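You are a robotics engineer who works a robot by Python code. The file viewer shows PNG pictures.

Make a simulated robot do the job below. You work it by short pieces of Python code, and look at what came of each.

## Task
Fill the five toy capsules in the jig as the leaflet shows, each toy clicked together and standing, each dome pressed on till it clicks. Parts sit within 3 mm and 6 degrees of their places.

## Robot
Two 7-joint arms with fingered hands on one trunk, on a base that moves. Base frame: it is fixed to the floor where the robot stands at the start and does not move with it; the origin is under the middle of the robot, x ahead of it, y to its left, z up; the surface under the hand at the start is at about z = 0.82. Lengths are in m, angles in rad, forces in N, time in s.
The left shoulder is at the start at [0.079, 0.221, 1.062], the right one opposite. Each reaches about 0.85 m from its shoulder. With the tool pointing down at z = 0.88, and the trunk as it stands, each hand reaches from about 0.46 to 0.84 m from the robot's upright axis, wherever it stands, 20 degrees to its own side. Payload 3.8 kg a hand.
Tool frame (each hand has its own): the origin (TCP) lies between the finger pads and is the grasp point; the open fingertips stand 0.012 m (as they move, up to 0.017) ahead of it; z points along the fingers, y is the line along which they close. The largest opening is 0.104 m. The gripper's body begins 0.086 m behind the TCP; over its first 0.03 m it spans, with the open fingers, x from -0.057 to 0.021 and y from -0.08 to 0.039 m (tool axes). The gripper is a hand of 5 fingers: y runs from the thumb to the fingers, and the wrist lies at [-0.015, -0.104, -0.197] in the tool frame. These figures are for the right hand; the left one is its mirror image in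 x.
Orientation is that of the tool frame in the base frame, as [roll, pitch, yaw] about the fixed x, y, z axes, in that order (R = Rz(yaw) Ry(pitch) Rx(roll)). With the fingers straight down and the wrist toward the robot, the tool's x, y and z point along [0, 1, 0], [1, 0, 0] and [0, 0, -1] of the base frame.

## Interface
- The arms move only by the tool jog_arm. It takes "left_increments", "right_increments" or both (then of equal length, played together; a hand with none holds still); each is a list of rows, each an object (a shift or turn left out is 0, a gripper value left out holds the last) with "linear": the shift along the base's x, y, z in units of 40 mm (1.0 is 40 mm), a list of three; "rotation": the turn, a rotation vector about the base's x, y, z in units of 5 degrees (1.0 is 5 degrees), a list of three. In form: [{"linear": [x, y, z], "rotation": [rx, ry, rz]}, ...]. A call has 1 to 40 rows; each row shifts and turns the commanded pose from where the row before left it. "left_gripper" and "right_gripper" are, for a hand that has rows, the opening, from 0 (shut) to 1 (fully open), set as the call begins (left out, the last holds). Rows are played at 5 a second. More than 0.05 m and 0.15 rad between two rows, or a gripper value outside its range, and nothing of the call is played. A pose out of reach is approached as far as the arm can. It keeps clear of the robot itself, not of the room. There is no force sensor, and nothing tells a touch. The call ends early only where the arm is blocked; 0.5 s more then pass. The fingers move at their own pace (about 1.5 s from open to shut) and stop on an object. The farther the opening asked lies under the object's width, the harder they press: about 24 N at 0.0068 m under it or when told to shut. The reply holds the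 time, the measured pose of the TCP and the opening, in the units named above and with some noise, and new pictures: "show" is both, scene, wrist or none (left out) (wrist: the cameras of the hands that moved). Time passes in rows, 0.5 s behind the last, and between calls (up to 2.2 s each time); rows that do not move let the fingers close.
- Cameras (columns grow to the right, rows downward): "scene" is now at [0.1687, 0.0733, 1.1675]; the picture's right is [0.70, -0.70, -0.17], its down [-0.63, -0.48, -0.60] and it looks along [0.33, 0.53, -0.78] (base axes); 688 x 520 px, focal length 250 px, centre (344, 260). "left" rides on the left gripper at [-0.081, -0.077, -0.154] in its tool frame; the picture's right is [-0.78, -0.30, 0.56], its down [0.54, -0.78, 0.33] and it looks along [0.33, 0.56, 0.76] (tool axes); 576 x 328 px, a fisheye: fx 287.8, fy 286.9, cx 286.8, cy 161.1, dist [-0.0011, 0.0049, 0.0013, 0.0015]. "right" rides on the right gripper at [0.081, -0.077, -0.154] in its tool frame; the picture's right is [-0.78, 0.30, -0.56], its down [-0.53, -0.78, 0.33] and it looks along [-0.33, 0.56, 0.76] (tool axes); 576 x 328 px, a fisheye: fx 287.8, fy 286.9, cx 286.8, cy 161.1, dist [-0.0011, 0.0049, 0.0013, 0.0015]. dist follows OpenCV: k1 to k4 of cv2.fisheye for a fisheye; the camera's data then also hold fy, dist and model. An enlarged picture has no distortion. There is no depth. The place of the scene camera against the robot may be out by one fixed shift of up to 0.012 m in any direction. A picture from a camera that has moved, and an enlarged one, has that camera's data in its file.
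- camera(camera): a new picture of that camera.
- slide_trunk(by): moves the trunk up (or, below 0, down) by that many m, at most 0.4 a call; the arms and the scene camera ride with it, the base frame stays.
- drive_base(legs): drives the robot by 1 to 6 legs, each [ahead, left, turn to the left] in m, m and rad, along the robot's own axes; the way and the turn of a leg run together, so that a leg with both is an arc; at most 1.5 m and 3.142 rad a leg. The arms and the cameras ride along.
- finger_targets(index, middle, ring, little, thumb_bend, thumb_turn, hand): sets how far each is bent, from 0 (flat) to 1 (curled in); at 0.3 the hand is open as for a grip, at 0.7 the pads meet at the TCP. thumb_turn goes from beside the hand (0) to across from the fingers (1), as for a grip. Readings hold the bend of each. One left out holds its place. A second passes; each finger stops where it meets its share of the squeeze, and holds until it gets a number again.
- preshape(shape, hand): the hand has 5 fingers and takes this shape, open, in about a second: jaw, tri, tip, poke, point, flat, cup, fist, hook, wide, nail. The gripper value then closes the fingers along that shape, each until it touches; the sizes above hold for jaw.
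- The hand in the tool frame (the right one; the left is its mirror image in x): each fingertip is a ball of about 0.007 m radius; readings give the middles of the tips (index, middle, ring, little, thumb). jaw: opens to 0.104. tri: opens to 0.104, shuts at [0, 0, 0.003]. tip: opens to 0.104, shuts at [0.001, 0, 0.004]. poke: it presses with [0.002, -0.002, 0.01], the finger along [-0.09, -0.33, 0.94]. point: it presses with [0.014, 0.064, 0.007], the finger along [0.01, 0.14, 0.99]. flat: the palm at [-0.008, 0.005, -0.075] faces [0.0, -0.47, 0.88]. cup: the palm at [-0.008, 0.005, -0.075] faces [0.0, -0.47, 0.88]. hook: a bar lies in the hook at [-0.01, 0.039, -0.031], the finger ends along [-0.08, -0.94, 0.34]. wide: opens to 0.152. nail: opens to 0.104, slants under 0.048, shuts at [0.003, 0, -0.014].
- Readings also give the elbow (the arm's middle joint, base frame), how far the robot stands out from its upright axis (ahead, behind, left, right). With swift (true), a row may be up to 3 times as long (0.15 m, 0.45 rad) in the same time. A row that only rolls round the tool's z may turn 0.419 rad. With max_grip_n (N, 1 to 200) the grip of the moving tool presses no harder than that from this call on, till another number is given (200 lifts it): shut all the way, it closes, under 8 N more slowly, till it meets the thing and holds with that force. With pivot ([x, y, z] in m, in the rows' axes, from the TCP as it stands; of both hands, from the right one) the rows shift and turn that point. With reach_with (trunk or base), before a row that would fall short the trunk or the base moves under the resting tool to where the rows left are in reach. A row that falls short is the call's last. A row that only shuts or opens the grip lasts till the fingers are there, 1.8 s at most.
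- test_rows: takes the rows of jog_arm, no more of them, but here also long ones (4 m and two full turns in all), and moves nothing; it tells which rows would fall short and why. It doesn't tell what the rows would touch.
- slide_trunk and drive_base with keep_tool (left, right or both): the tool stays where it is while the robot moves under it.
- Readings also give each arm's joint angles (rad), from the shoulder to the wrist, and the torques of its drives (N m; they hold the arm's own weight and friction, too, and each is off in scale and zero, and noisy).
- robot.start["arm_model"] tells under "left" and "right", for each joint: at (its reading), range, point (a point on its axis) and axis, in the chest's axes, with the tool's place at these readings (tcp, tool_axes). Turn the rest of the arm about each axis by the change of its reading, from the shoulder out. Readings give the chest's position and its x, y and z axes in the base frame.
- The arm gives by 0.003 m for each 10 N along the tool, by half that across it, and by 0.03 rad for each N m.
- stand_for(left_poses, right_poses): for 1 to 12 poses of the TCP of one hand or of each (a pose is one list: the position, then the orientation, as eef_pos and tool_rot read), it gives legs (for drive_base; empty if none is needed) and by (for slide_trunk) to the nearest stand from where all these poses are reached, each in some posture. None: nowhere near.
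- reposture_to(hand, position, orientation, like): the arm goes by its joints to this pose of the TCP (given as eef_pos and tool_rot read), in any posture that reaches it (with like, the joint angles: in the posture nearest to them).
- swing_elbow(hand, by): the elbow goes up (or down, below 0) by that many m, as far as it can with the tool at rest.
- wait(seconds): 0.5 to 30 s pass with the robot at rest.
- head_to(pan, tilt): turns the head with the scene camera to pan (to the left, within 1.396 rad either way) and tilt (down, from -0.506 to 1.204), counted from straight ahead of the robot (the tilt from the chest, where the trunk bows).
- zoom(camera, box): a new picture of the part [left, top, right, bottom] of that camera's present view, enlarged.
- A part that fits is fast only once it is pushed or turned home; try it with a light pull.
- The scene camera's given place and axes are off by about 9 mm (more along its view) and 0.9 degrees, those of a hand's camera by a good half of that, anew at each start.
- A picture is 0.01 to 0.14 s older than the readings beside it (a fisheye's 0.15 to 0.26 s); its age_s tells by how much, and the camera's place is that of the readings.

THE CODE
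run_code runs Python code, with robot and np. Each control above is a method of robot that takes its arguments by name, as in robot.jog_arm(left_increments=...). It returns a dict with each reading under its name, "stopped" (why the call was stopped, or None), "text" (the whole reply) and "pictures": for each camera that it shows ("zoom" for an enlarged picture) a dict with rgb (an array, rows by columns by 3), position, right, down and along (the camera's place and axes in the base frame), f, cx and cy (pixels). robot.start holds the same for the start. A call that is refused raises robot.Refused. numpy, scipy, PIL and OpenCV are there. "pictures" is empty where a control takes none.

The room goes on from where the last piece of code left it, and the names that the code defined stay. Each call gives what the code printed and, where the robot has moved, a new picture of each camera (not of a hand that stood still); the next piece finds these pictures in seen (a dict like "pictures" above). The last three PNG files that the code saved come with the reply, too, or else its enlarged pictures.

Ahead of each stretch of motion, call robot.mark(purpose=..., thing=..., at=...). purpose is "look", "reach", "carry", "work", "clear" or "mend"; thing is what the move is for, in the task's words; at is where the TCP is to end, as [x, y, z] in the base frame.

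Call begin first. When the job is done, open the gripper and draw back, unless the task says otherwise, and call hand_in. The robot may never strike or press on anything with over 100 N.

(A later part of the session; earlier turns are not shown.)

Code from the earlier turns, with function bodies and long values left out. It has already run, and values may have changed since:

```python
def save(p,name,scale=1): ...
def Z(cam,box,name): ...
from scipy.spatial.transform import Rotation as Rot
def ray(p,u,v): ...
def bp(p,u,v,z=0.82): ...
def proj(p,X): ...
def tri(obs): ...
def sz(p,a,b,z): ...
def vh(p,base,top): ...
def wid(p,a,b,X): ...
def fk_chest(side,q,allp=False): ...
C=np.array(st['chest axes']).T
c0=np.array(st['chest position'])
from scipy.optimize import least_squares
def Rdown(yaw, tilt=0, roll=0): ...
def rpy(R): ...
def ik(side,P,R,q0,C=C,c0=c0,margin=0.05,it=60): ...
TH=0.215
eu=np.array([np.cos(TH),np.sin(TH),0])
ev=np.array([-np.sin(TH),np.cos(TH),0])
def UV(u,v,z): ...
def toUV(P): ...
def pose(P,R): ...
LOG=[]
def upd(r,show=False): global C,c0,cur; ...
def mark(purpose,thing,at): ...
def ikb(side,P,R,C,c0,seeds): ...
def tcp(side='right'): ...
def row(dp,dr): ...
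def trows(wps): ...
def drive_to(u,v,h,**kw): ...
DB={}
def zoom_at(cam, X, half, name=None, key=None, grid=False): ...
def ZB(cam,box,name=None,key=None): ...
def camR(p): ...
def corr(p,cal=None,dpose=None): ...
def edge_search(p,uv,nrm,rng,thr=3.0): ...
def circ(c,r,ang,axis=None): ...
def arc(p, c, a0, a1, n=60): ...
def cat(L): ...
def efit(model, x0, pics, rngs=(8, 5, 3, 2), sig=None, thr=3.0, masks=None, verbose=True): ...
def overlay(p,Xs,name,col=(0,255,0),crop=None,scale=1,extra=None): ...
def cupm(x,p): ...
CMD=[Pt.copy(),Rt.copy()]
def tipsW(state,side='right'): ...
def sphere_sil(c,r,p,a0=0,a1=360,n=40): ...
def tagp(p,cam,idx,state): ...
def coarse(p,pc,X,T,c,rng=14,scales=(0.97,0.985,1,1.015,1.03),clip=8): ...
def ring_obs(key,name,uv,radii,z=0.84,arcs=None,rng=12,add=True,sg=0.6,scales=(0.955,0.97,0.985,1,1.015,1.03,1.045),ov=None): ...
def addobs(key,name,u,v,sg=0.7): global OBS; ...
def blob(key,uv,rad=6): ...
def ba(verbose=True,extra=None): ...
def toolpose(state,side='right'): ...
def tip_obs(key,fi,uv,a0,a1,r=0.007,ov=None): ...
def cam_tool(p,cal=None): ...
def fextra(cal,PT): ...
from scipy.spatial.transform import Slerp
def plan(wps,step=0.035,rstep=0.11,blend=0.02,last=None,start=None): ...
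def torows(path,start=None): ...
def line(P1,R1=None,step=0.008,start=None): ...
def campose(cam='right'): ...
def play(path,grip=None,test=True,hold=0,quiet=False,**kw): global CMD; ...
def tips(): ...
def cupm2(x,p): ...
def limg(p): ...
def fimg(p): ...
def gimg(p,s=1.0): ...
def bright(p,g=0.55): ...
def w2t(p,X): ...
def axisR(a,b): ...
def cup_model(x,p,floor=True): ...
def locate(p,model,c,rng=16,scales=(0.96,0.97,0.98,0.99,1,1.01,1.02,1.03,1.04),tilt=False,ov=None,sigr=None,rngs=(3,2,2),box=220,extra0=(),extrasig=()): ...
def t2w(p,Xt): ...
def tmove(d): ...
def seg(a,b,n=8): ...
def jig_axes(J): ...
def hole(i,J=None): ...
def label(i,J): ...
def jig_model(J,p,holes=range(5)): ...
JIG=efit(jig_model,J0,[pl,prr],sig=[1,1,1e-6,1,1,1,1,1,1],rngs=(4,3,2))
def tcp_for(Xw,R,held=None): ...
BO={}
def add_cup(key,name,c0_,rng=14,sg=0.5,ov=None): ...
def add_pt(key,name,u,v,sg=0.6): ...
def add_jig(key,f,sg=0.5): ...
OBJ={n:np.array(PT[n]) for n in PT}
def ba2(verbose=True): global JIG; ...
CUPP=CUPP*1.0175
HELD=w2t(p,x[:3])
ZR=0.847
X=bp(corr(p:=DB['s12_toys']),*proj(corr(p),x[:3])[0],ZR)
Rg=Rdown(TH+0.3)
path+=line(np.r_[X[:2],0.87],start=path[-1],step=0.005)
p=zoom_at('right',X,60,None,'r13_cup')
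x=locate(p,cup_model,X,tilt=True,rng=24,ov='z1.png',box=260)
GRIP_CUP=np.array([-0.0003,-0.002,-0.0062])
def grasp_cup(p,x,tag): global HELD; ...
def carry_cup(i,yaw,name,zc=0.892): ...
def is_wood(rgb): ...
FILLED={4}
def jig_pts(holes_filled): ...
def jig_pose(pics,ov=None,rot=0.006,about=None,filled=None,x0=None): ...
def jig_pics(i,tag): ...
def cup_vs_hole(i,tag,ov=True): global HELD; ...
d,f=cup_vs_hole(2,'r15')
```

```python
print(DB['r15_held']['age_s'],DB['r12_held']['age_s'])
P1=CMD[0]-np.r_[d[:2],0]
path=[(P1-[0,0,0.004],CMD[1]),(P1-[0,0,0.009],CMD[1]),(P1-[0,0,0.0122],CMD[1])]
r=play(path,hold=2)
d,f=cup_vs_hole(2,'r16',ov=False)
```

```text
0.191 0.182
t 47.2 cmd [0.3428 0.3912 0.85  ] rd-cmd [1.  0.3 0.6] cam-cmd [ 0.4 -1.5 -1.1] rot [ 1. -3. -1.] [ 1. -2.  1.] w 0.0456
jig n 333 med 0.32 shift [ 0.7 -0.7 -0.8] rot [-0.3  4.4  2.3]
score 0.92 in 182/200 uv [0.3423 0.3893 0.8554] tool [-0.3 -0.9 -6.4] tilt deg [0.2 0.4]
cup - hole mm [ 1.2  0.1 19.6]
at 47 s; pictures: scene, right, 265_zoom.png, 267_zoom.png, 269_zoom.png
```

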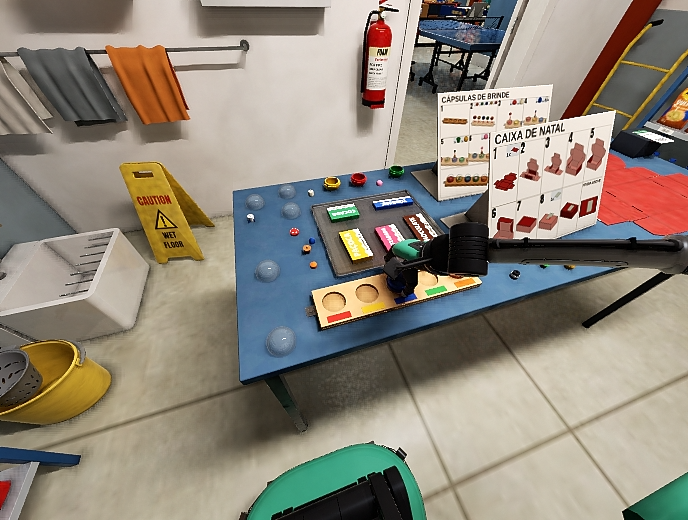

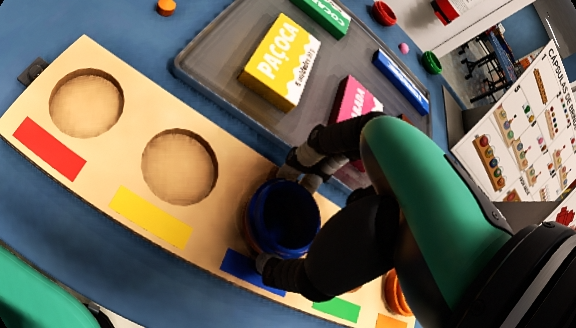

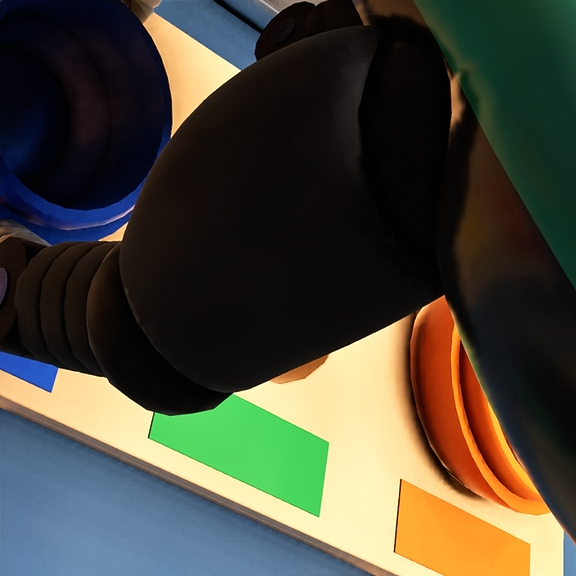

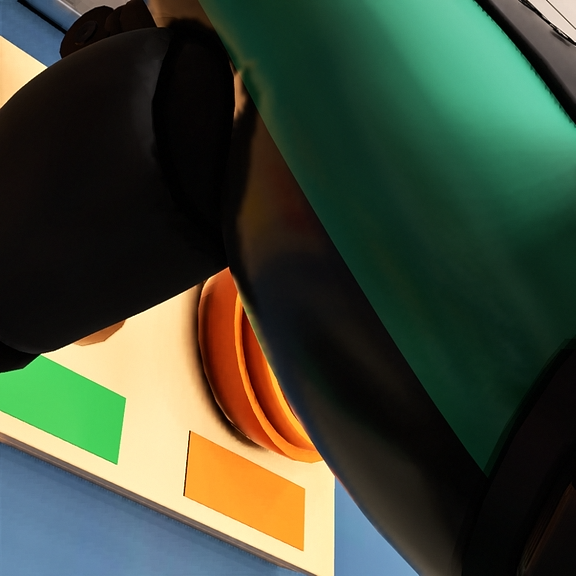

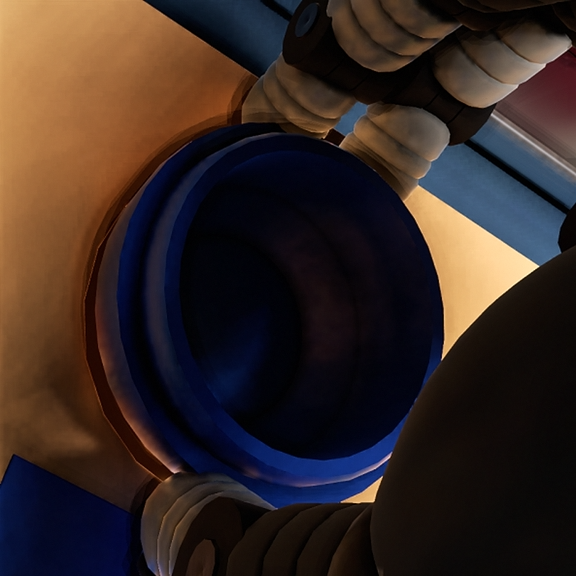

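```python
r=play([(CMD[0]-eu*0.001,CMD[1])],quiet=True)
mark('clear','blue capsule cup',CMD[0]+[0,0,0.05])
r=play([],grip=0.074,hold=1)
d,f=cup_vs_hole(2,'r17',ov=True); FILLED={2,4}; SEAT={4:np.array([-0.0011,-0.0004]),2:toUV(d)[:2]}
r=play(plan([(CMD[0]+[0,0,0.05],CMD[1])],step=0.025))
def predict(u,v,h,targets,q0=None):
    x,y,th=cur['robot x, y, heading']; Rz=Rot.from_euler('z',h-th).as_matrix(); C2=Rz@C; c2=UV(u,v,0)+Rz@(c0-[x,y,0])
    q=np.array(cur['right_joint angles']) if q0 is None else q0; p,R=fk_chest('right',q); P=C2@p+c2; R=C2@R
    for Pt,Rt in targets:
        sl=Slerp([0,1],Rot.from_matrix([R,Rt])); mind=9
        for s in np.linspace(0,1,10):
            q,e,pts=ik('right',P+(Pt-P)*s,sl(s).as_matrix(),q,C2,c2,margin=0.02)
            E=np.vstack([np.linspace(pts[1],pts[3],12),np.linspace(pts[3],pts[5],14)])
            mind=min(mind,min(np.linalg.norm(E[:,None]-L[None],axis=2).min() for L in LEAF))
        P,R=Pt,Rt; print(toUV(Pt).round(3),'q',q.round(2),'e %.4f'%e,'elbow',toUV(pts[3]).round(3),'leaflet dist %.3f'%mind)
    return q
LEAF=[np.vstack([np.linspace(UV(.341,.137,.82),UV(.486,.15,1.09),20),np.linspace(UV(.486,.15,1.09),UV(.486,-.25,1.09),30)]),np.linspace(UV(.613,.111,.82),UV(.762,.111,1.085),20)]
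q=predict(0.0,0.57,TH+0.6,[(UV(.7875,.42,.87),Rdown(TH+0.1)),(UV(.7875,.42,.842),Rdown(TH+0.1)),(UV(.789,.325,.842),Rdown(TH)),(UV(.80,.18,.842),Rdown(TH-0.1)),(UV(.52,.45,.89),Rdown(TH+0.1))])
q=predict(-0.17,0.57,TH+0.6,[(UV(.34,v,.85),Rdown(TH+0.1)) for v in (.465,.54,.315,.24)],q)
```

```text
t 49.4 cmd [0.3418 0.3912 0.85  ] rd-cmd [ 1.   0.4 -0.1] cam-cmd [-0.2 -0.6  0.6] rot [ 1. -3. -1.] [-0. -2. -1.] w 0.075
jig n 321 med 0.3 shift [-0.2 -0.1  1. ] rot [-1.   5.9  0.3]
score 0.92 in 189/200 uv [0.3409 0.3899 0.8561] tool [-0.7 -0.7 -5.5] tilt deg [ 0.2 -0.1]
cup - hole mm [ 0.6  0.  18.6]
t 50.6 cmd [0.3418 0.3912 0.9   ] rd-cmd [-0.4 -0.3  1.5] cam-cmd [-0.9 -0.8  0.7] rot [ 1. -3. -1.] [-1. -2. -1.] w 0.075
[0.787 0.42  0.87 ] q [ 1.45  1.24 -1.65  1.19  1.2  -0.72  0.68] e 0.0001 elbow [0.401 0.256 1.161] leaflet dist 0.141
[0.787 0.42  0.842] q [ 1.4   1.21 -1.67  1.15  1.2  -0.66  0.7 ] e 0.0000 elbow [0.405 0.263 1.152] leaflet dist 0.145
[0.789 0.325 0.842] q [ 1.36  1.32 -1.67  1.09  1.32 -0.61  0.58] e 0.0001 elbow [0.386 0.234 1.158] leaflet dist 0.112
[0.8   0.18  0.842] q [ 1.22  1.29 -1.57  0.62  1.88 -0.58 -0.03] e 0.0001 elbow [0.389 0.241 1.143] leaflet dist 0.070
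[0.52 0.45 0.89] q [ 1.35  1.81 -1.67  2.39  0.64 -1.04  1.41] e 0.0000 elbow [0.283 0.146 1.2  ] leaflet dist 0.057
[0.34  0.465 0.85 ] q [ 1.3   1.71 -1.75  2.36  0.48 -1.04  1.56] e 0.0001 elbow [0.138 0.16  1.189] leaflet dist 0.317
[0.34 0.54 0.85] q [ 1.33  1.43 -1.73  2.3   0.51 -1.22  1.66] e 0.0001 elbow [0.196 0.209 1.163] leaflet dist 0.296
[0.34  0.315 0.85 ] q [ 1.2   2.14 -1.78  2.28  0.56 -0.56  1.29] e 0.0000 elbow [0.032 0.125 1.244] leaflet dist 0.247
[0.34 0.24 0.85] q [ 1.07  2.23 -1.76  2.14  0.67 -0.31  1.15] e 0.0000 elbow [0.014 0.129 1.274] leaflet dist 0.211
at 51 s; pictures: scene, right, z1.png, z2.png
```

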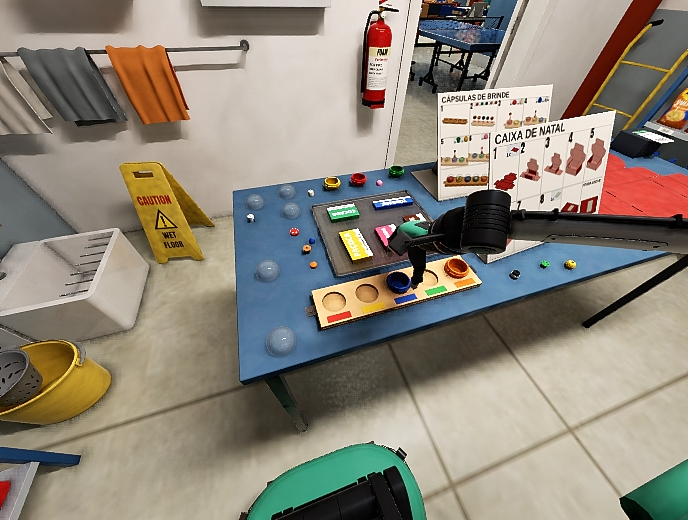

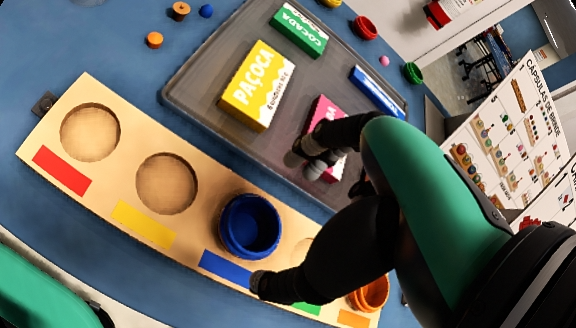

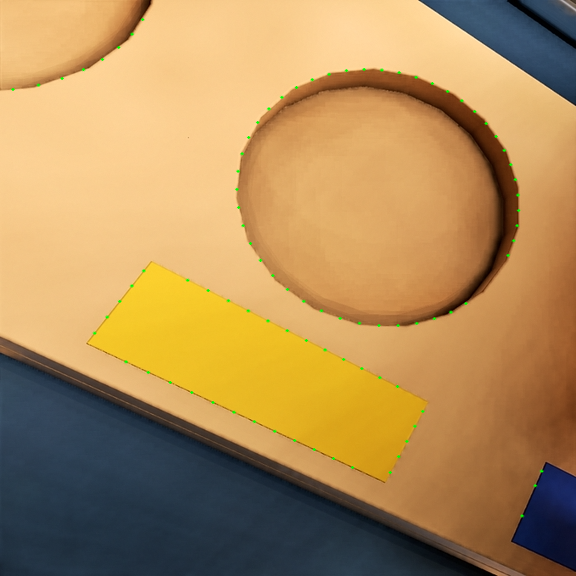

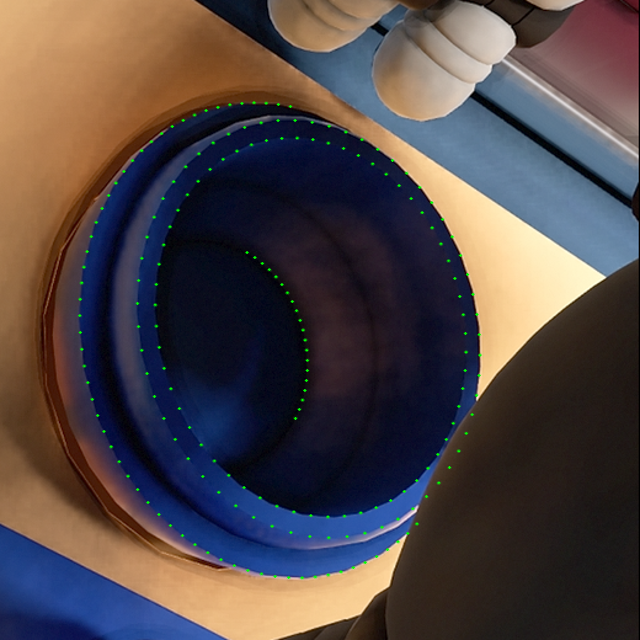

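```python
p=ZB('scene',[240,360,420,496],'z1.png'); pc=corr(p)
ps=corr(tagp(robot.camera(camera='scene')['pictures']['scene'],'scene',len(LOG)-1,LOG[-1]))
for uv in ((298,431),(308,428)): print(toUV(bp(ps,*uv,0.0)))
for uv in ((300,462),(340,449),(372,443),(400,452)): print(toUV(bp(ps,*uv,0.25)))
```

```text
[0.2743 0.7311 0.    ]
[0.2722 0.6879 0.    ]
[0.1481 0.7174 0.25  ]
[0.1418 0.584  0.25  ]
[0.1252 0.4758 0.25  ]
[0.0748 0.3958 0.25  ]
at 51 s; pictures: z1.png
```

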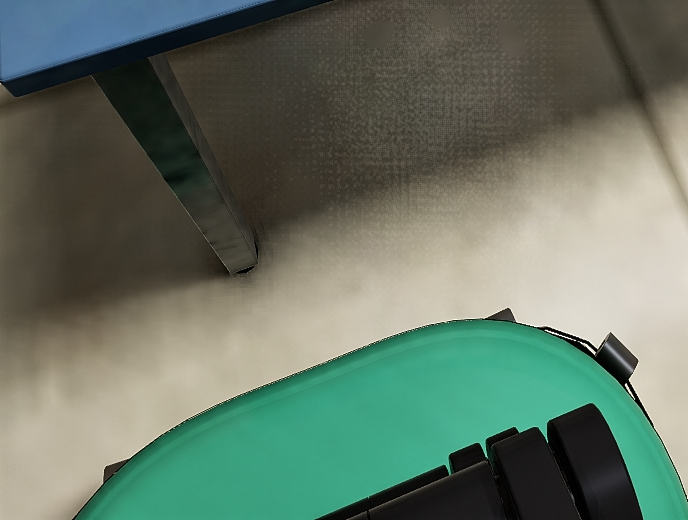

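```python
def yaw_of(R): return np.arctan2(R[1,1],R[0,1])
def drive(u,v,h):
    global CMD
    P0,R0_=tcp(); Pc0,Rc0=campose(); off=CMD[0]-(P0+Pc0)/2; y0=(yaw_of(R0_)+yaw_of(Rc0))/2
    drive_to(u,v,TH+h)
    P1,R1_=tcp(); Pc1,Rc1=campose(); dy=(yaw_of(R1_)+yaw_of(Rc1))/2-y0; Rz=Rot.from_euler('z',dy).as_matrix()
    Pn=(P1+Pc1)/2+Rz@off; Pn[2]=CMD[0][2]; CMD=[Pn,Rz@CMD[1]]
    print('t',cur['time_s'],'z',P1[2],'chest',cur['chest position'],'elbow',toUV(cur['right_elbow']))
def approach(X,R,z,zc=0.895,grip=None,step=0.04,via=None):
    """travel to over X and come down to height z, slow at the end"""
    Pp=np.r_[X[:2],z]; dd=Pp-CMD[0]; dd[2]=0; L=np.linalg.norm(dd); dd/=L; w=[]
    if CMD[0][2]<zc-0.012: w=[(CMD[0]+[0,0,min(0.028,zc-CMD[0][2])],CMD[1]),(np.r_[CMD[0][:2],zc]+dd*min(0.03,L/3),CMD[1])]
    w+=via or []
    path=plan(w+[(np.r_[Pp[:2],max(zc,z+0.006)]-dd*min(0.025,L/3),R),(Pp+[0,0,0.004],R)],step=step)+[(Pp,R)]
    return play(path,grip=grip,hold=1)
X=OBJ['cup_y']; mark('reach','yellow capsule cup',[X[0],X[1],0.841])
drive(-0.01,0.565,0.65)
approach(X,Rdown(TH+0.1),0.870)
p=zoom_at('right',X,60,None,'r18_cup'); x=locate(p,cup_model,X,tilt=True,rng=30,ov='z1.png',box=260)
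```

```text
base uv [-0.0088  0.5682] head 0.647 tcp [0.4864 0.6242 0.9012]
t 53.4 z 0.9012 chest [-0.1351, 0.5513, 1.1942] elbow [0.3764 0.2293 1.173 ]
t 56.0 cmd [0.7875 0.4195 0.87  ] rd-cmd [-1.  -1.9  1. ] cam-cmd [-0.8 -2.5  0.8] rot [5. 0. 2.] [ 2. -1.  1.] w 0.075
score 0.92 in 178/200 uv [0.7857 0.4195 0.8449] tool [ 2.6 -0.7 25.9] tilt deg [-0. -0.]
at 56 s; pictures: scene, right, left, z1.png
```

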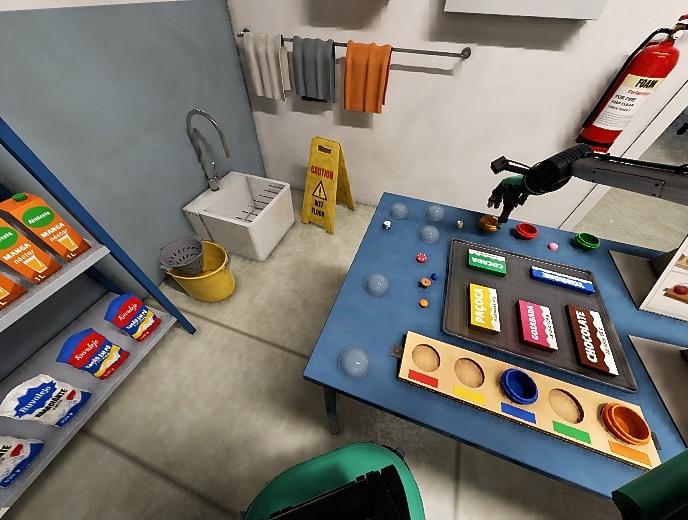

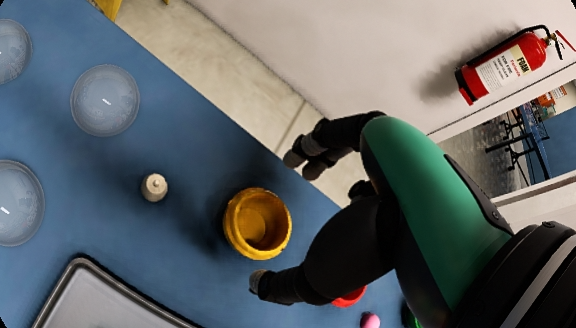

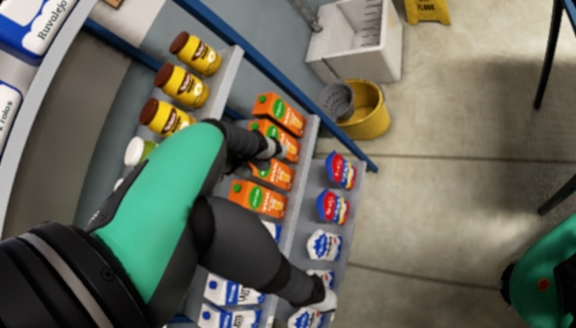

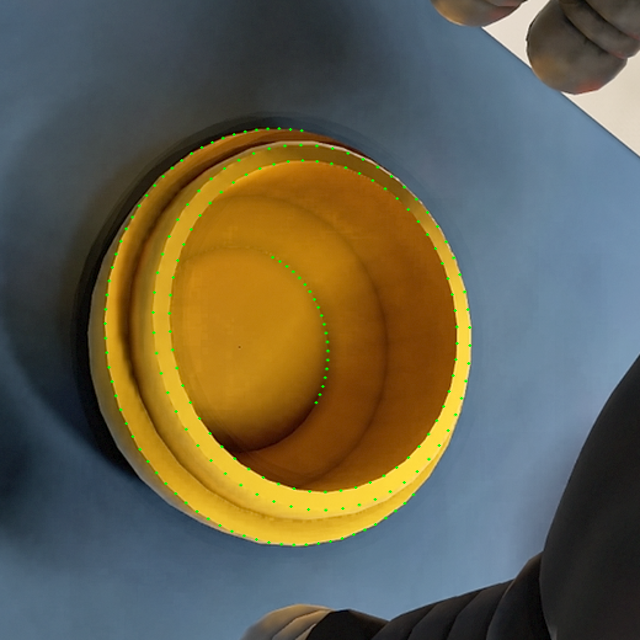

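```python
zoom_at('right',UV(0.765,0.50,0.83),48,None,'r18_stem'); zoom_at('right',UV(0.80,0.575,0.83),55,None,'r18_dome4')
zoom_at('scene',UV(0.56,0.56,0.83),43,None,'s18_toys'); zoom_at('scene',UV(0.72,0.62,0.83),43,None,'s18_far')
def grasp_cup(p,x,tag):
    global HELD
    d=x[:3]-t2w(p,GRIP_CUP); d[2]=0.5*(d[2]+(ZR+GRIP_CUP[2]-tcp()[0][2]))
    P1=CMD[0]+np.r_[d[:2],-0.009]; path=[(P1,CMD[1])]; path+=line(CMD[0]+d+[0,0,0.002],start=path[-1],step=0.009)+[(CMD[0]+d,CMD[1])]
    play(path,hold=1)
    p=zoom_at('right',tcp()[0],60,None,tag+'_pre'); x=locate(p,cup_model,t2w(p,GRIP_CUP),rng=26,rngs=(5,3,2,2)); d=x[:3]-t2w(p,GRIP_CUP)
    assert np.linalg.norm(d)<0.008
    if abs(d[2])>0.0012 or np.linalg.norm(d[:2])>0.003: play([(CMD[0]+d,CMD[1])])
    play([],grip=0.0,hold=1,max_grip_n=8); tips()
    p=zoom_at('right',tcp()[0],60,None,tag+'_held'); x=locate(p,cup_model,t2w(p,GRIP_CUP),tilt=True,rng=26,rngs=(5,3,2,2),ov='z1.png',box=260); HELD=w2t(p,x[:3])
    assert 0.04<cur['right_grip_width']<0.058 and -0.0095<HELD[2]<-0.0045
grasp_cup(p,x,'r19')
H=hole(1); mark('carry','yellow capsule cup',H+[0,0,0.013])
Rp=Rdown(TH+0.1); back=0.16
Pm=np.r_[(H+eu*back)[:2],0.892]; dd=Pm-CMD[0]; dd[2]=0; dd/=np.linalg.norm(dd)
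play(plan([(CMD[0]+[0,0,0.03],CMD[1]),(np.r_[CMD[0][:2],0.892]+dd*0.03,CMD[1]),(Pm,Rp)],step=0.033))
assert cur['right_grip_width']>0.04
drive(-0.01-back,0.565,0.65)
assert cur['right_grip_width']>0.04
Pp=tcp_for(H+[0,0,0.019+0.012],Rp)
play(plan([(Pp+[0,0,0.003],Rp)],step=0.015)+[(Pp,Rp)],hold=1)
d,f=cup_vs_hole(1,'r20')
```

```text
t 57.3 cmd [0.7885 0.4225 0.8389] rd-cmd [-0.4 -1.1 -0.8] cam-cmd [-0.4 -1.8 -1.3] rot [ 4. -2.  2.] [ 4. -2.  1.] w 0.075
score 0.84 in 158/200 uv [0.7852 0.4191 0.845 ] tool [-1.3 -3.1 -7.4]
t 58.0 cmd [0.7875 0.4214 0.8401] rd-cmd [ 0.9 -0.9 -0.2] cam-cmd [-1.1 -3.  -0.2] rot [ 4. -2.  2.] [ 3. -3.  2.] w 0.075
t 59.5 cmd [0.7875 0.4214 0.8401] rd-cmd [ 0.6 -1.7  0. ] cam-cmd [-0.3 -3.8  0. ] rot [ 4. -2.  2.] [ 3. -2.  2.] w 0.0482
tips [[9.4, 28.6, 3.8], [-10.0, 31.2, 3.9], [-0.6, -35.1, 2.2]] bend [0.53, 0.52, 0.95, 0.96, 0.5, 1.0]
score 0.91 in 169/200 uv [0.7865 0.4176 0.8472] tool [ 0.1 -0.7 -7.1] tilt deg [ 0.2 -0.2]
t 62.4 cmd [0.5005 0.4649 0.892 ] rd-cmd [-1.  -1.4  1.6] cam-cmd [-1.3 -2.4  1.3] rot [ 0. -5. -1.] [ 0. -5. -1.] w 0.0451
base uv [-0.1726  0.5571] head 0.652 tcp [0.3392 0.4591 0.8937]
t 64.6 z 0.8937 chest [-0.291, 0.5117, 1.1955] elbow [0.1216 0.1472 1.2028]
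t 65.8 cmd [0.3413 0.4649 0.8604] rd-cmd [ 0.4 -0.4  1.1] cam-cmd [-0.9 -2.1  1.9] rot [-1. -3. -2.] [-2. -1. -4.] w 0.0452
jig n 284 med 0.3 shift [ 0.1 -0.2 -0.8] rot [1.3 6.5 0.6]
score 0.90 in 177/200 uv [0.3387 0.4635 0.8702] tool [ 0.8 -1.6 -8. ] tilt deg [-0.2 -0.3]
cup - hole mm [-1.9 -1.2 34.6]
at 66 s; pictures: scene, right, left, z1.png, z2.png
```

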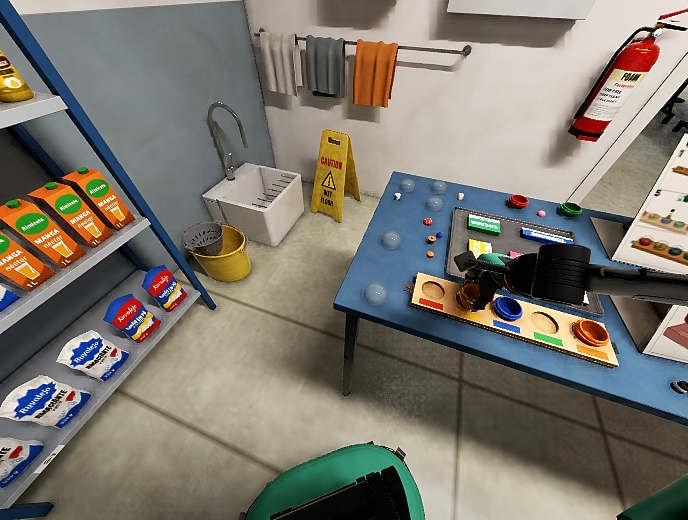

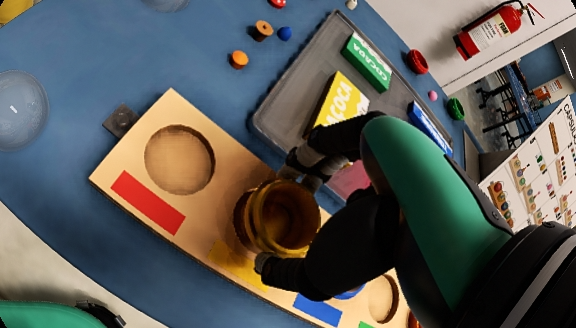

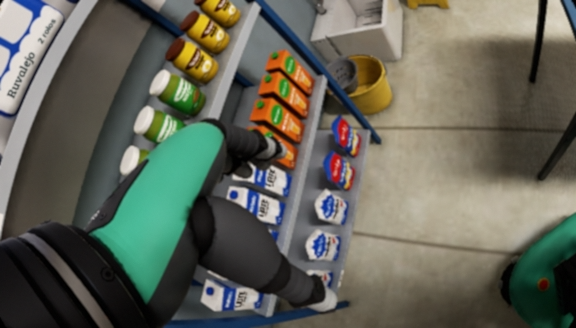

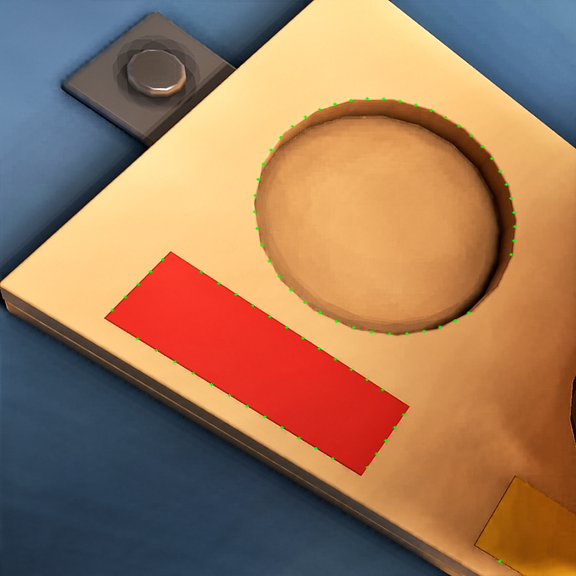

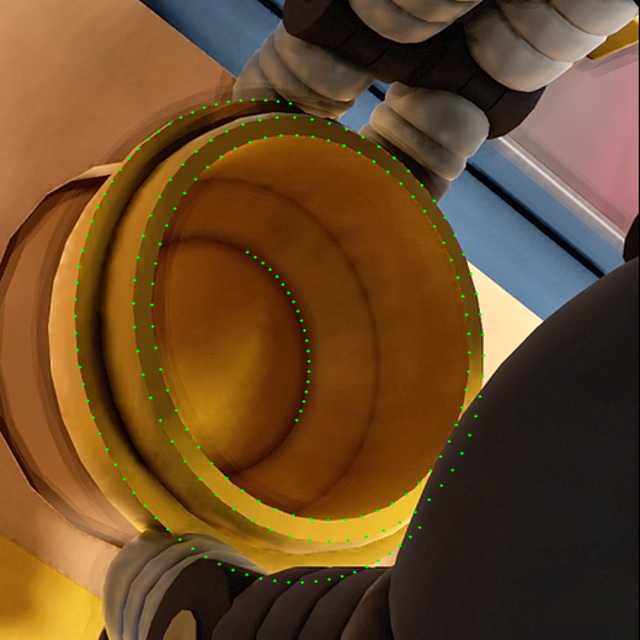

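```python
def place_cup(i,d,tag,name):
    P1=CMD[0]-np.r_[d[:2],0]; zt=max(0.0194,-HELD[2]+0.0118); dz=d[2]-zt-0.0005
    play([(P1-[0,0,dz*k],CMD[1]) for k in (0.35,0.75,1.0)],hold=2)
    d,f=cup_vs_hole(i,tag+'a',ov=False)
    assert np.linalg.norm(d[:2])<0.004 and d[2]<0.025
    if np.linalg.norm(d[:2])>0.001 or d[2]>zt+0.0015: play([(CMD[0]-np.r_[d[:2],max(0,d[2]-zt)],CMD[1])],quiet=True)
    mark('clear',name,CMD[0]+[0,0,0.045])
    play([],grip=0.074,hold=1,quiet=True)
    d,f=cup_vs_hole(i,tag+'b',ov=True); FILLED.add(i); SEAT[i]=toUV(d)[:2]; add_jig(tag+'b_j%d'%max(i-1,0),f)
    assert np.linalg.norm(d[:2])<0.0025 and d[2]<0.021
place_cup(1,d,'r21','yellow capsule cup')
play(plan([(CMD[0]+[0,0,0.028],CMD[1]),(np.r_[CMD[0][:2],0.897]+eu*0.03,CMD[1])],step=0.03),quiet=True)
X=OBJ['cup_r']; mark('reach','red capsule cup',[X[0],X[1],0.841])
q=predict(-0.01,0.565,TH+0.65,[(UV(.789,.325,.87),Rdown(TH))])
drive(-0.01,0.565,0.65)
approach(X,Rdown(TH+0.0),0.870)
p=zoom_at('right',X,60,None,'r22_cup'); x=locate(p,cup_model,X,tilt=True,rng=30,ov='z3.png',box=260)
```

```text
t 67.0 cmd [0.3432 0.4661 0.8461] rd-cmd [-0.8 -1.4  2.3] cam-cmd [-0.4 -1.3  1.6] rot [ 2. -4. -5.] [ 1. -5. -4.] w 0.045
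jig n 252 med 0.34 shift [ 0.9  0.5 -0.3] rot [0.8 7.2 1.5]
score 0.93 in 173/200 uv [0.3412 0.4653 0.8558] tool [ 0.6 -1.4 -8.1] tilt deg [-0.1 -0.2]
cup - hole mm [-0.2 -0.2 19.7]
jig n 236 med 0.32 shift [ 1.4 -0.9  0.6] rot [-0.8  4.4  0.6]
score 0.89 in 178/200 uv [0.3408 0.4641 0.8558] tool [ 0.6 -2.3 -7.8] tilt deg [ 0.1 -0.2]
cup - hole mm [-1.1  0.1 18.7]
[0.789 0.325 0.87 ] q [ 1.38  1.42 -1.63  1.12  1.35 -0.65  0.54] e 0.0001 elbow [0.381 0.234 1.169] leaflet dist 0.117
base uv [-0.015   0.5698] head 0.657 tcp [0.5299 0.4718 0.8984]
t 72.1 z 0.8984 chest [-0.1377, 0.5515, 1.1963] elbow [0.2994 0.1609 1.1995]
t 74.8 cmd [0.789  0.3249 0.87  ] rd-cmd [-1.1  0.2  1.3] cam-cmd [-1.3 -1.3  0.7] rot [-4. -1. -1.] [-4. -3. -2.] w 0.0744
score 0.91 in 182/200 uv [0.788  0.3238 0.8463] tool [ 0.4  0.3 24.3] tilt deg [ 0.1 -0. ]
at 75 s; pictures: scene, right, left, z1.png, z2.png, z3.png
```

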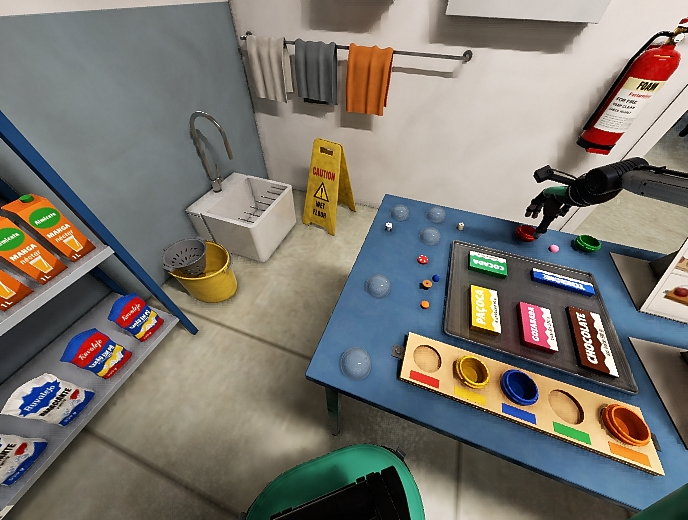

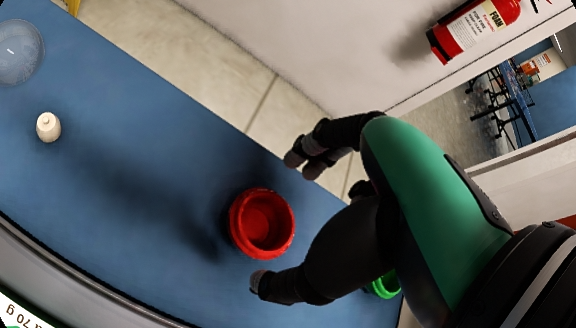

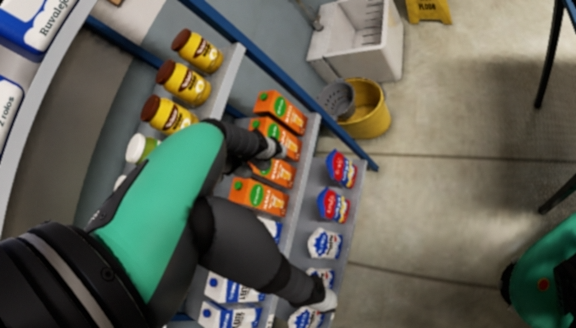

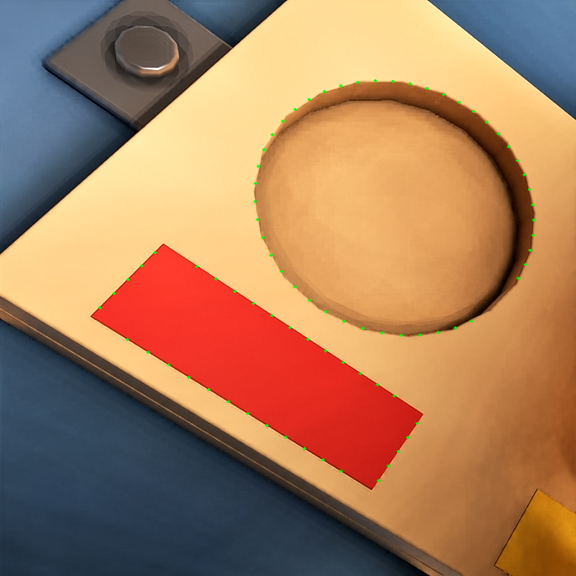

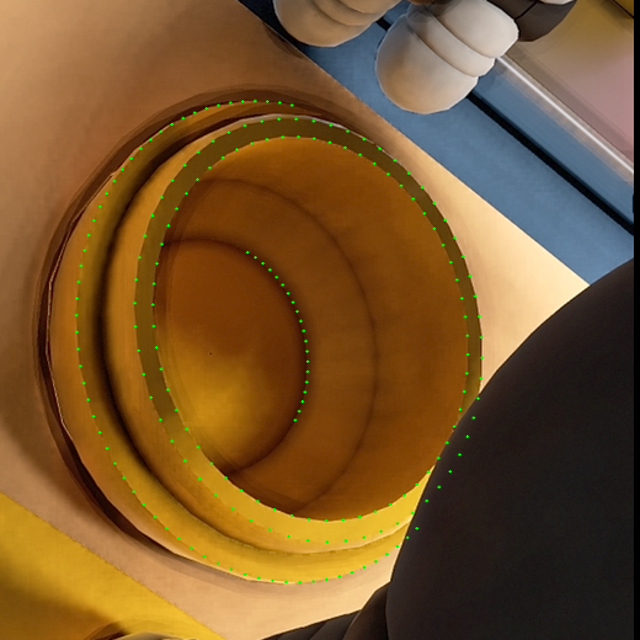

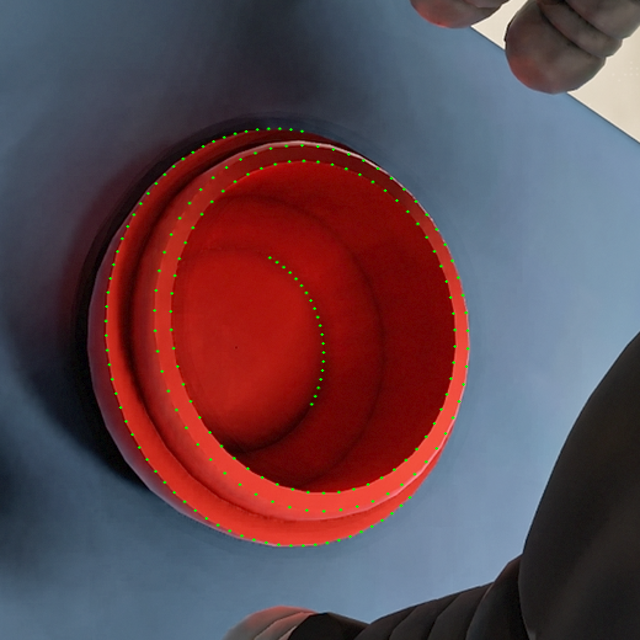

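```python
def full(cam,key):
    DB[key]=tagp(robot.camera(camera=cam)['pictures'][cam],cam,len(LOG)-1,LOG[-1]); return DB[key]
BO[('r22_cup','cup_r')]=(CUPP,proj(corr(p),x[:3]+CUPP),0.5)
full('scene','s22'); ZB('scene',[560,190,674,276],None,'s22_green'); ZB('scene',[500,120,688,340],None,'s22_leaf'); zoom_at('right',UV(0.765,0.50,0.83),48,None,'r22_stem')
grasp_cup(p,x,'r23')
def carry_back(i,name,yaw,back=0.16,v=0.565,h=0.65):
    H=hole(i); mark('carry',name,H+[0,0,0.013]); Rp=Rdown(TH+yaw)
    Pm=np.r_[(H+eu*back)[:2],0.892]; dd=Pm-CMD[0]; dd[2]=0; dd/=np.linalg.norm(dd)
    play(plan([(CMD[0]+[0,0,0.03],CMD[1]),(np.r_[CMD[0][:2],0.892]+dd*0.03,CMD[1]),(Pm,Rp)],step=0.033),quiet=True)
    assert cur['right_grip_width']>0.04
    b=toUV([*cur['robot x, y, heading'][:2],0]); drive(b[0]-back,b[1],h)
    assert cur['right_grip_width']>0.04
    Pp=tcp_for(H+[0,0,0.019+0.012],Rp)
    play(plan([(Pp+[0,0,0.003],Rp)],step=0.015)+[(Pp,Rp)],hold=1)
carry_back(0,'red capsule cup',0.2,back=0.15)
d,f=cup_vs_hole(0,'r24')
```

```text
t 76.5 cmd [0.7913 0.3254 0.8395] rd-cmd [0.  0.  3.1] cam-cmd [-0.8 -0.1  3.3] rot [-4. -1. -1.] [-3. -4. -2.] w 0.0744
score 0.88 in 175/200 uv [0.788  0.324  0.8479] tool [-1.3 -2.5 -5.1]
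t 78.0 cmd [0.7913 0.3254 0.8395] rd-cmd [0.  0.  3.2] cam-cmd [-0.8 -0.1  3.4] rot [-4. -1. -1.] [-3. -4. -2.] w 0.0489
tips [[8.9, 29.4, 4.1], [-9.4, 31.0, 4.2], [0.0, -35.3, 2.7]] bend [0.52, 0.52, 0.95, 0.96, 0.5, 1.0]
score 0.86 in 172/200 uv [0.7893 0.3241 0.8484] tool [-1.2 -1.2 -5.4] tilt deg [-0.2 -0.8]
base uv [-0.1657  0.5706] head 0.645 tcp [0.3306 0.5379 0.8969]
t 82.8 z 0.8969 chest [-0.2913, 0.5172, 1.1954] elbow [0.182  0.191  1.1843]
t 84.3 cmd [0.3415 0.5414 0.8621] rd-cmd [-1.4 -1.2  4.2] cam-cmd [-1. -2.  4.] rot [-3.  0. -3.] [-0.  1. -3.] w 0.046
jig n 97 med 0.12 shift [-0.   1.1  3.9] rot [10.6 -0.1  3.2]
score 0.86 in 172/200 uv [0.3398 0.5385 0.8722] tool [-0.7 -0.8 -6.1] tilt deg [-0.7 -0.1]
cup - hole mm [-0.7 -2.5 31.8]
at 84 s; pictures: scene, right, left, z1.png, z2.png
```

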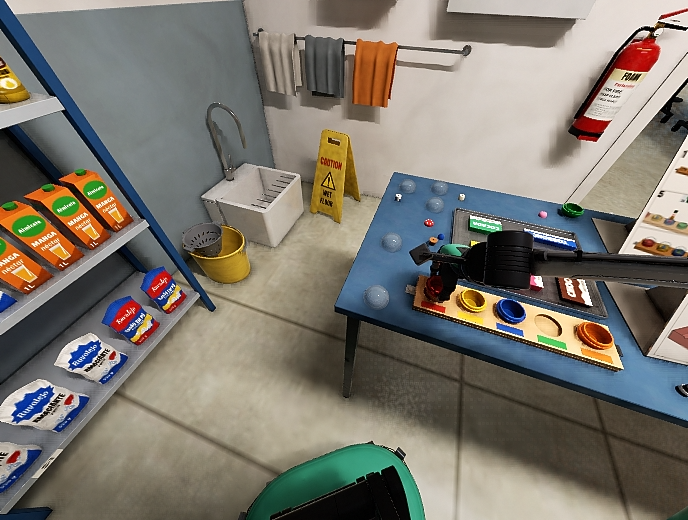

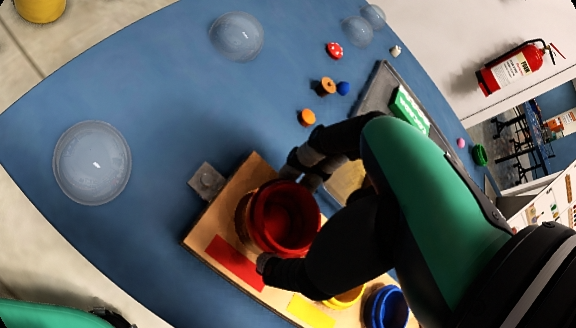

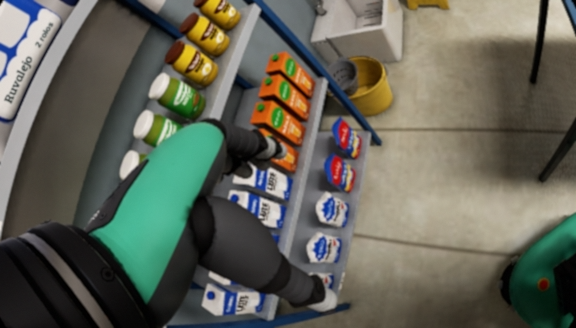

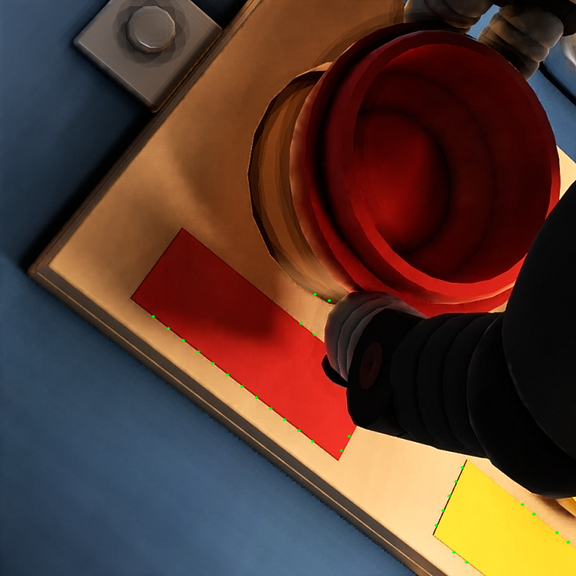

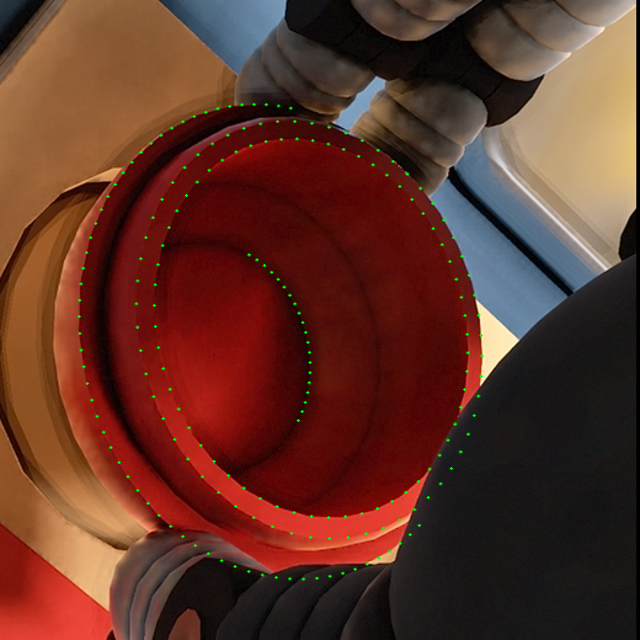

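```python
def is_wood(rgb):
    r_,g,b=[rgb[...,k].astype(float)+1 for k in range(3)]
    return (r_>55)&(g/r_>0.5)&(g/r_<0.97)&(b/r_>0.2)&(b/r_<0.8)
a,b=jig_axes(JIG)
pics=[DB['r15_j0'],DB['r15_j1'],DB['r15_j2']]; f15=jig_pose(pics,filled={2,4})
def outl(x,p):
    c=hole(0); q=[c+a*x[0]+b*x[2],c-a*x[1]+b*x[2],c-a*x[1]-b*0.1,c+a*x[0]-b*0.1]
    X,T=cat([seg(q[0],q[1],20),seg(q[1],q[2],20),seg(q[3],q[0],20)]); return f15(X),T
OUT=efit(outl,[0.04,0.0505,0.04],pics[:2],rngs=(10,5,3,2)); print(OUT); overlay(pics[0],outl(OUT,None)[0],'z3.png')
_jp=jig_pts
def jig_pts(filled):
    X,T,O=_jp(filled); a,b=jig_axes(JIG); c=hole(0); e=hole(4)
    q=[c+a*OUT[0]+b*OUT[2],c-a*OUT[1]+b*OUT[2],e-a*OUT[1]-b*OUT[2],e+a*OUT[0]-b*OUT[2]]
    for k,(n,o) in enumerate(((16,-b),(0,a),(16,b),(70,-a))):
        if n==0: continue
        t=np.linspace(0.03,0.97,n)[:,None]; d=q[(k+1)%4]-q[k]
        X=np.vstack([X,q[k]+d*t]); T=np.vstack([T,np.tile(d/np.linalg.norm(d),(n,1))]); O=np.vstack([O,np.tile(o,(n,1))])
    return X,T,O
def resync(g=0.6):
    global CMD
    P,R=tcp(); Pc,Rc=campose(); Pm=(P+Pc)/2; e=(Rot.from_matrix(R@CMD[1].T).as_rotvec()+Rot.from_matrix(Rc@CMD[1].T).as_rotvec())/2
    CMD=[CMD[0]+g*(Pm-CMD[0]),CMD[1]]
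d,f=cup_vs_hole(0,'r24')
```

```text
jig n 240 med 0.29 shift [ 0.8 -0.2 -2.7] rot [-1.3  7.3  0.8]
fit n 61 med 0.08 in1px 1.0
[0.0401 0.05   0.0399]
jig n 131 med 0.47 shift [ 0.5 -0.2  1.4] rot [1.8 7.1 2. ]
score 0.86 in 172/200 uv [0.3398 0.5385 0.8723] tool [-0.7 -0.8 -6.2] tilt deg [-0.7 -0.1]
cup - hole mm [-1.2 -1.2 34.3]
at 84 s; pictures: z3.png, z1.png, z2.png
```

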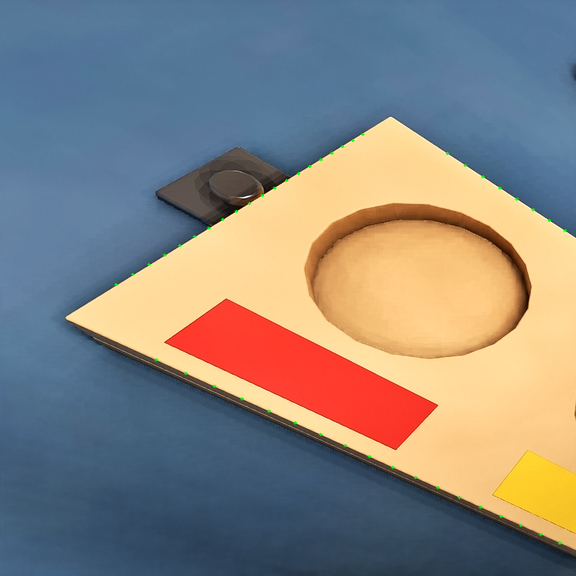

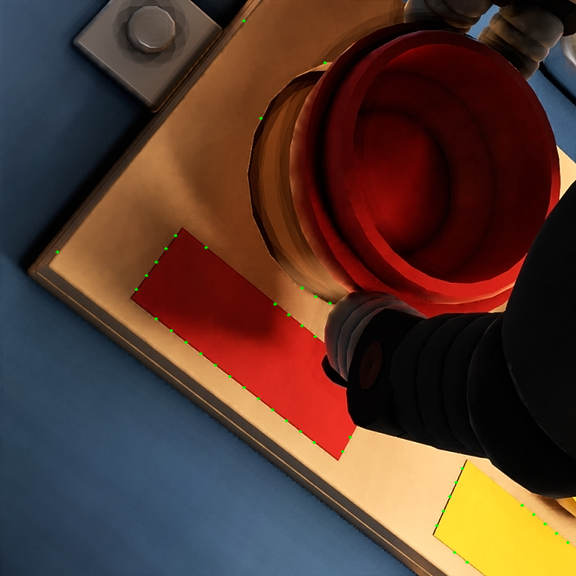

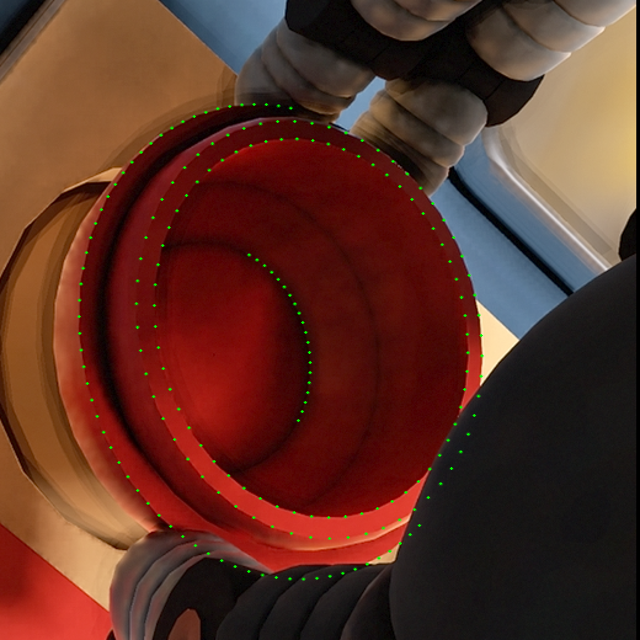

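```python
resync(1.0)
place_cup(0,d,'r25','red capsule cup')
full('scene','s25'); ZB('scene',[540,110,688,380],'z2.png','s25_leaf')
save(DB['s22_leaf'],'z3.png')
```

```text
t 85.4 cmd [0.3414 0.541  0.8518] rd-cmd [ 1.5  1.3 -1.6] cam-cmd [ 2.1  0.7 -2.6] rot [-3.  0. -3.] [-1.  1. -2.] w 0.046
jig n 77 med 0.28 shift [ 1.8 -0.5 -1.1] rot [-6.3 -3.2  1. ]
score 0.84 in 170/200 uv [0.3429 0.5408 0.8553] tool [-0.7 -0.8 -6.2] tilt deg [-0.6 -0.2]
cup - hole mm [ 0.6  1.3 19.9]
jig n 77 med 0.21 shift [ 1.7 -1.5 -0.6] rot [-0.6  5.3  0.4]
score 0.90 in 186/200 uv [0.3422 0.5392 0.8546] tool [-0.8 -0.6 -6. ] tilt deg [ 0.2 -0.2]
cup - hole mm [ 0.   0.8 18.7]
at 88 s; pictures: scene, right, z1.png, z2.png, z3.png
```

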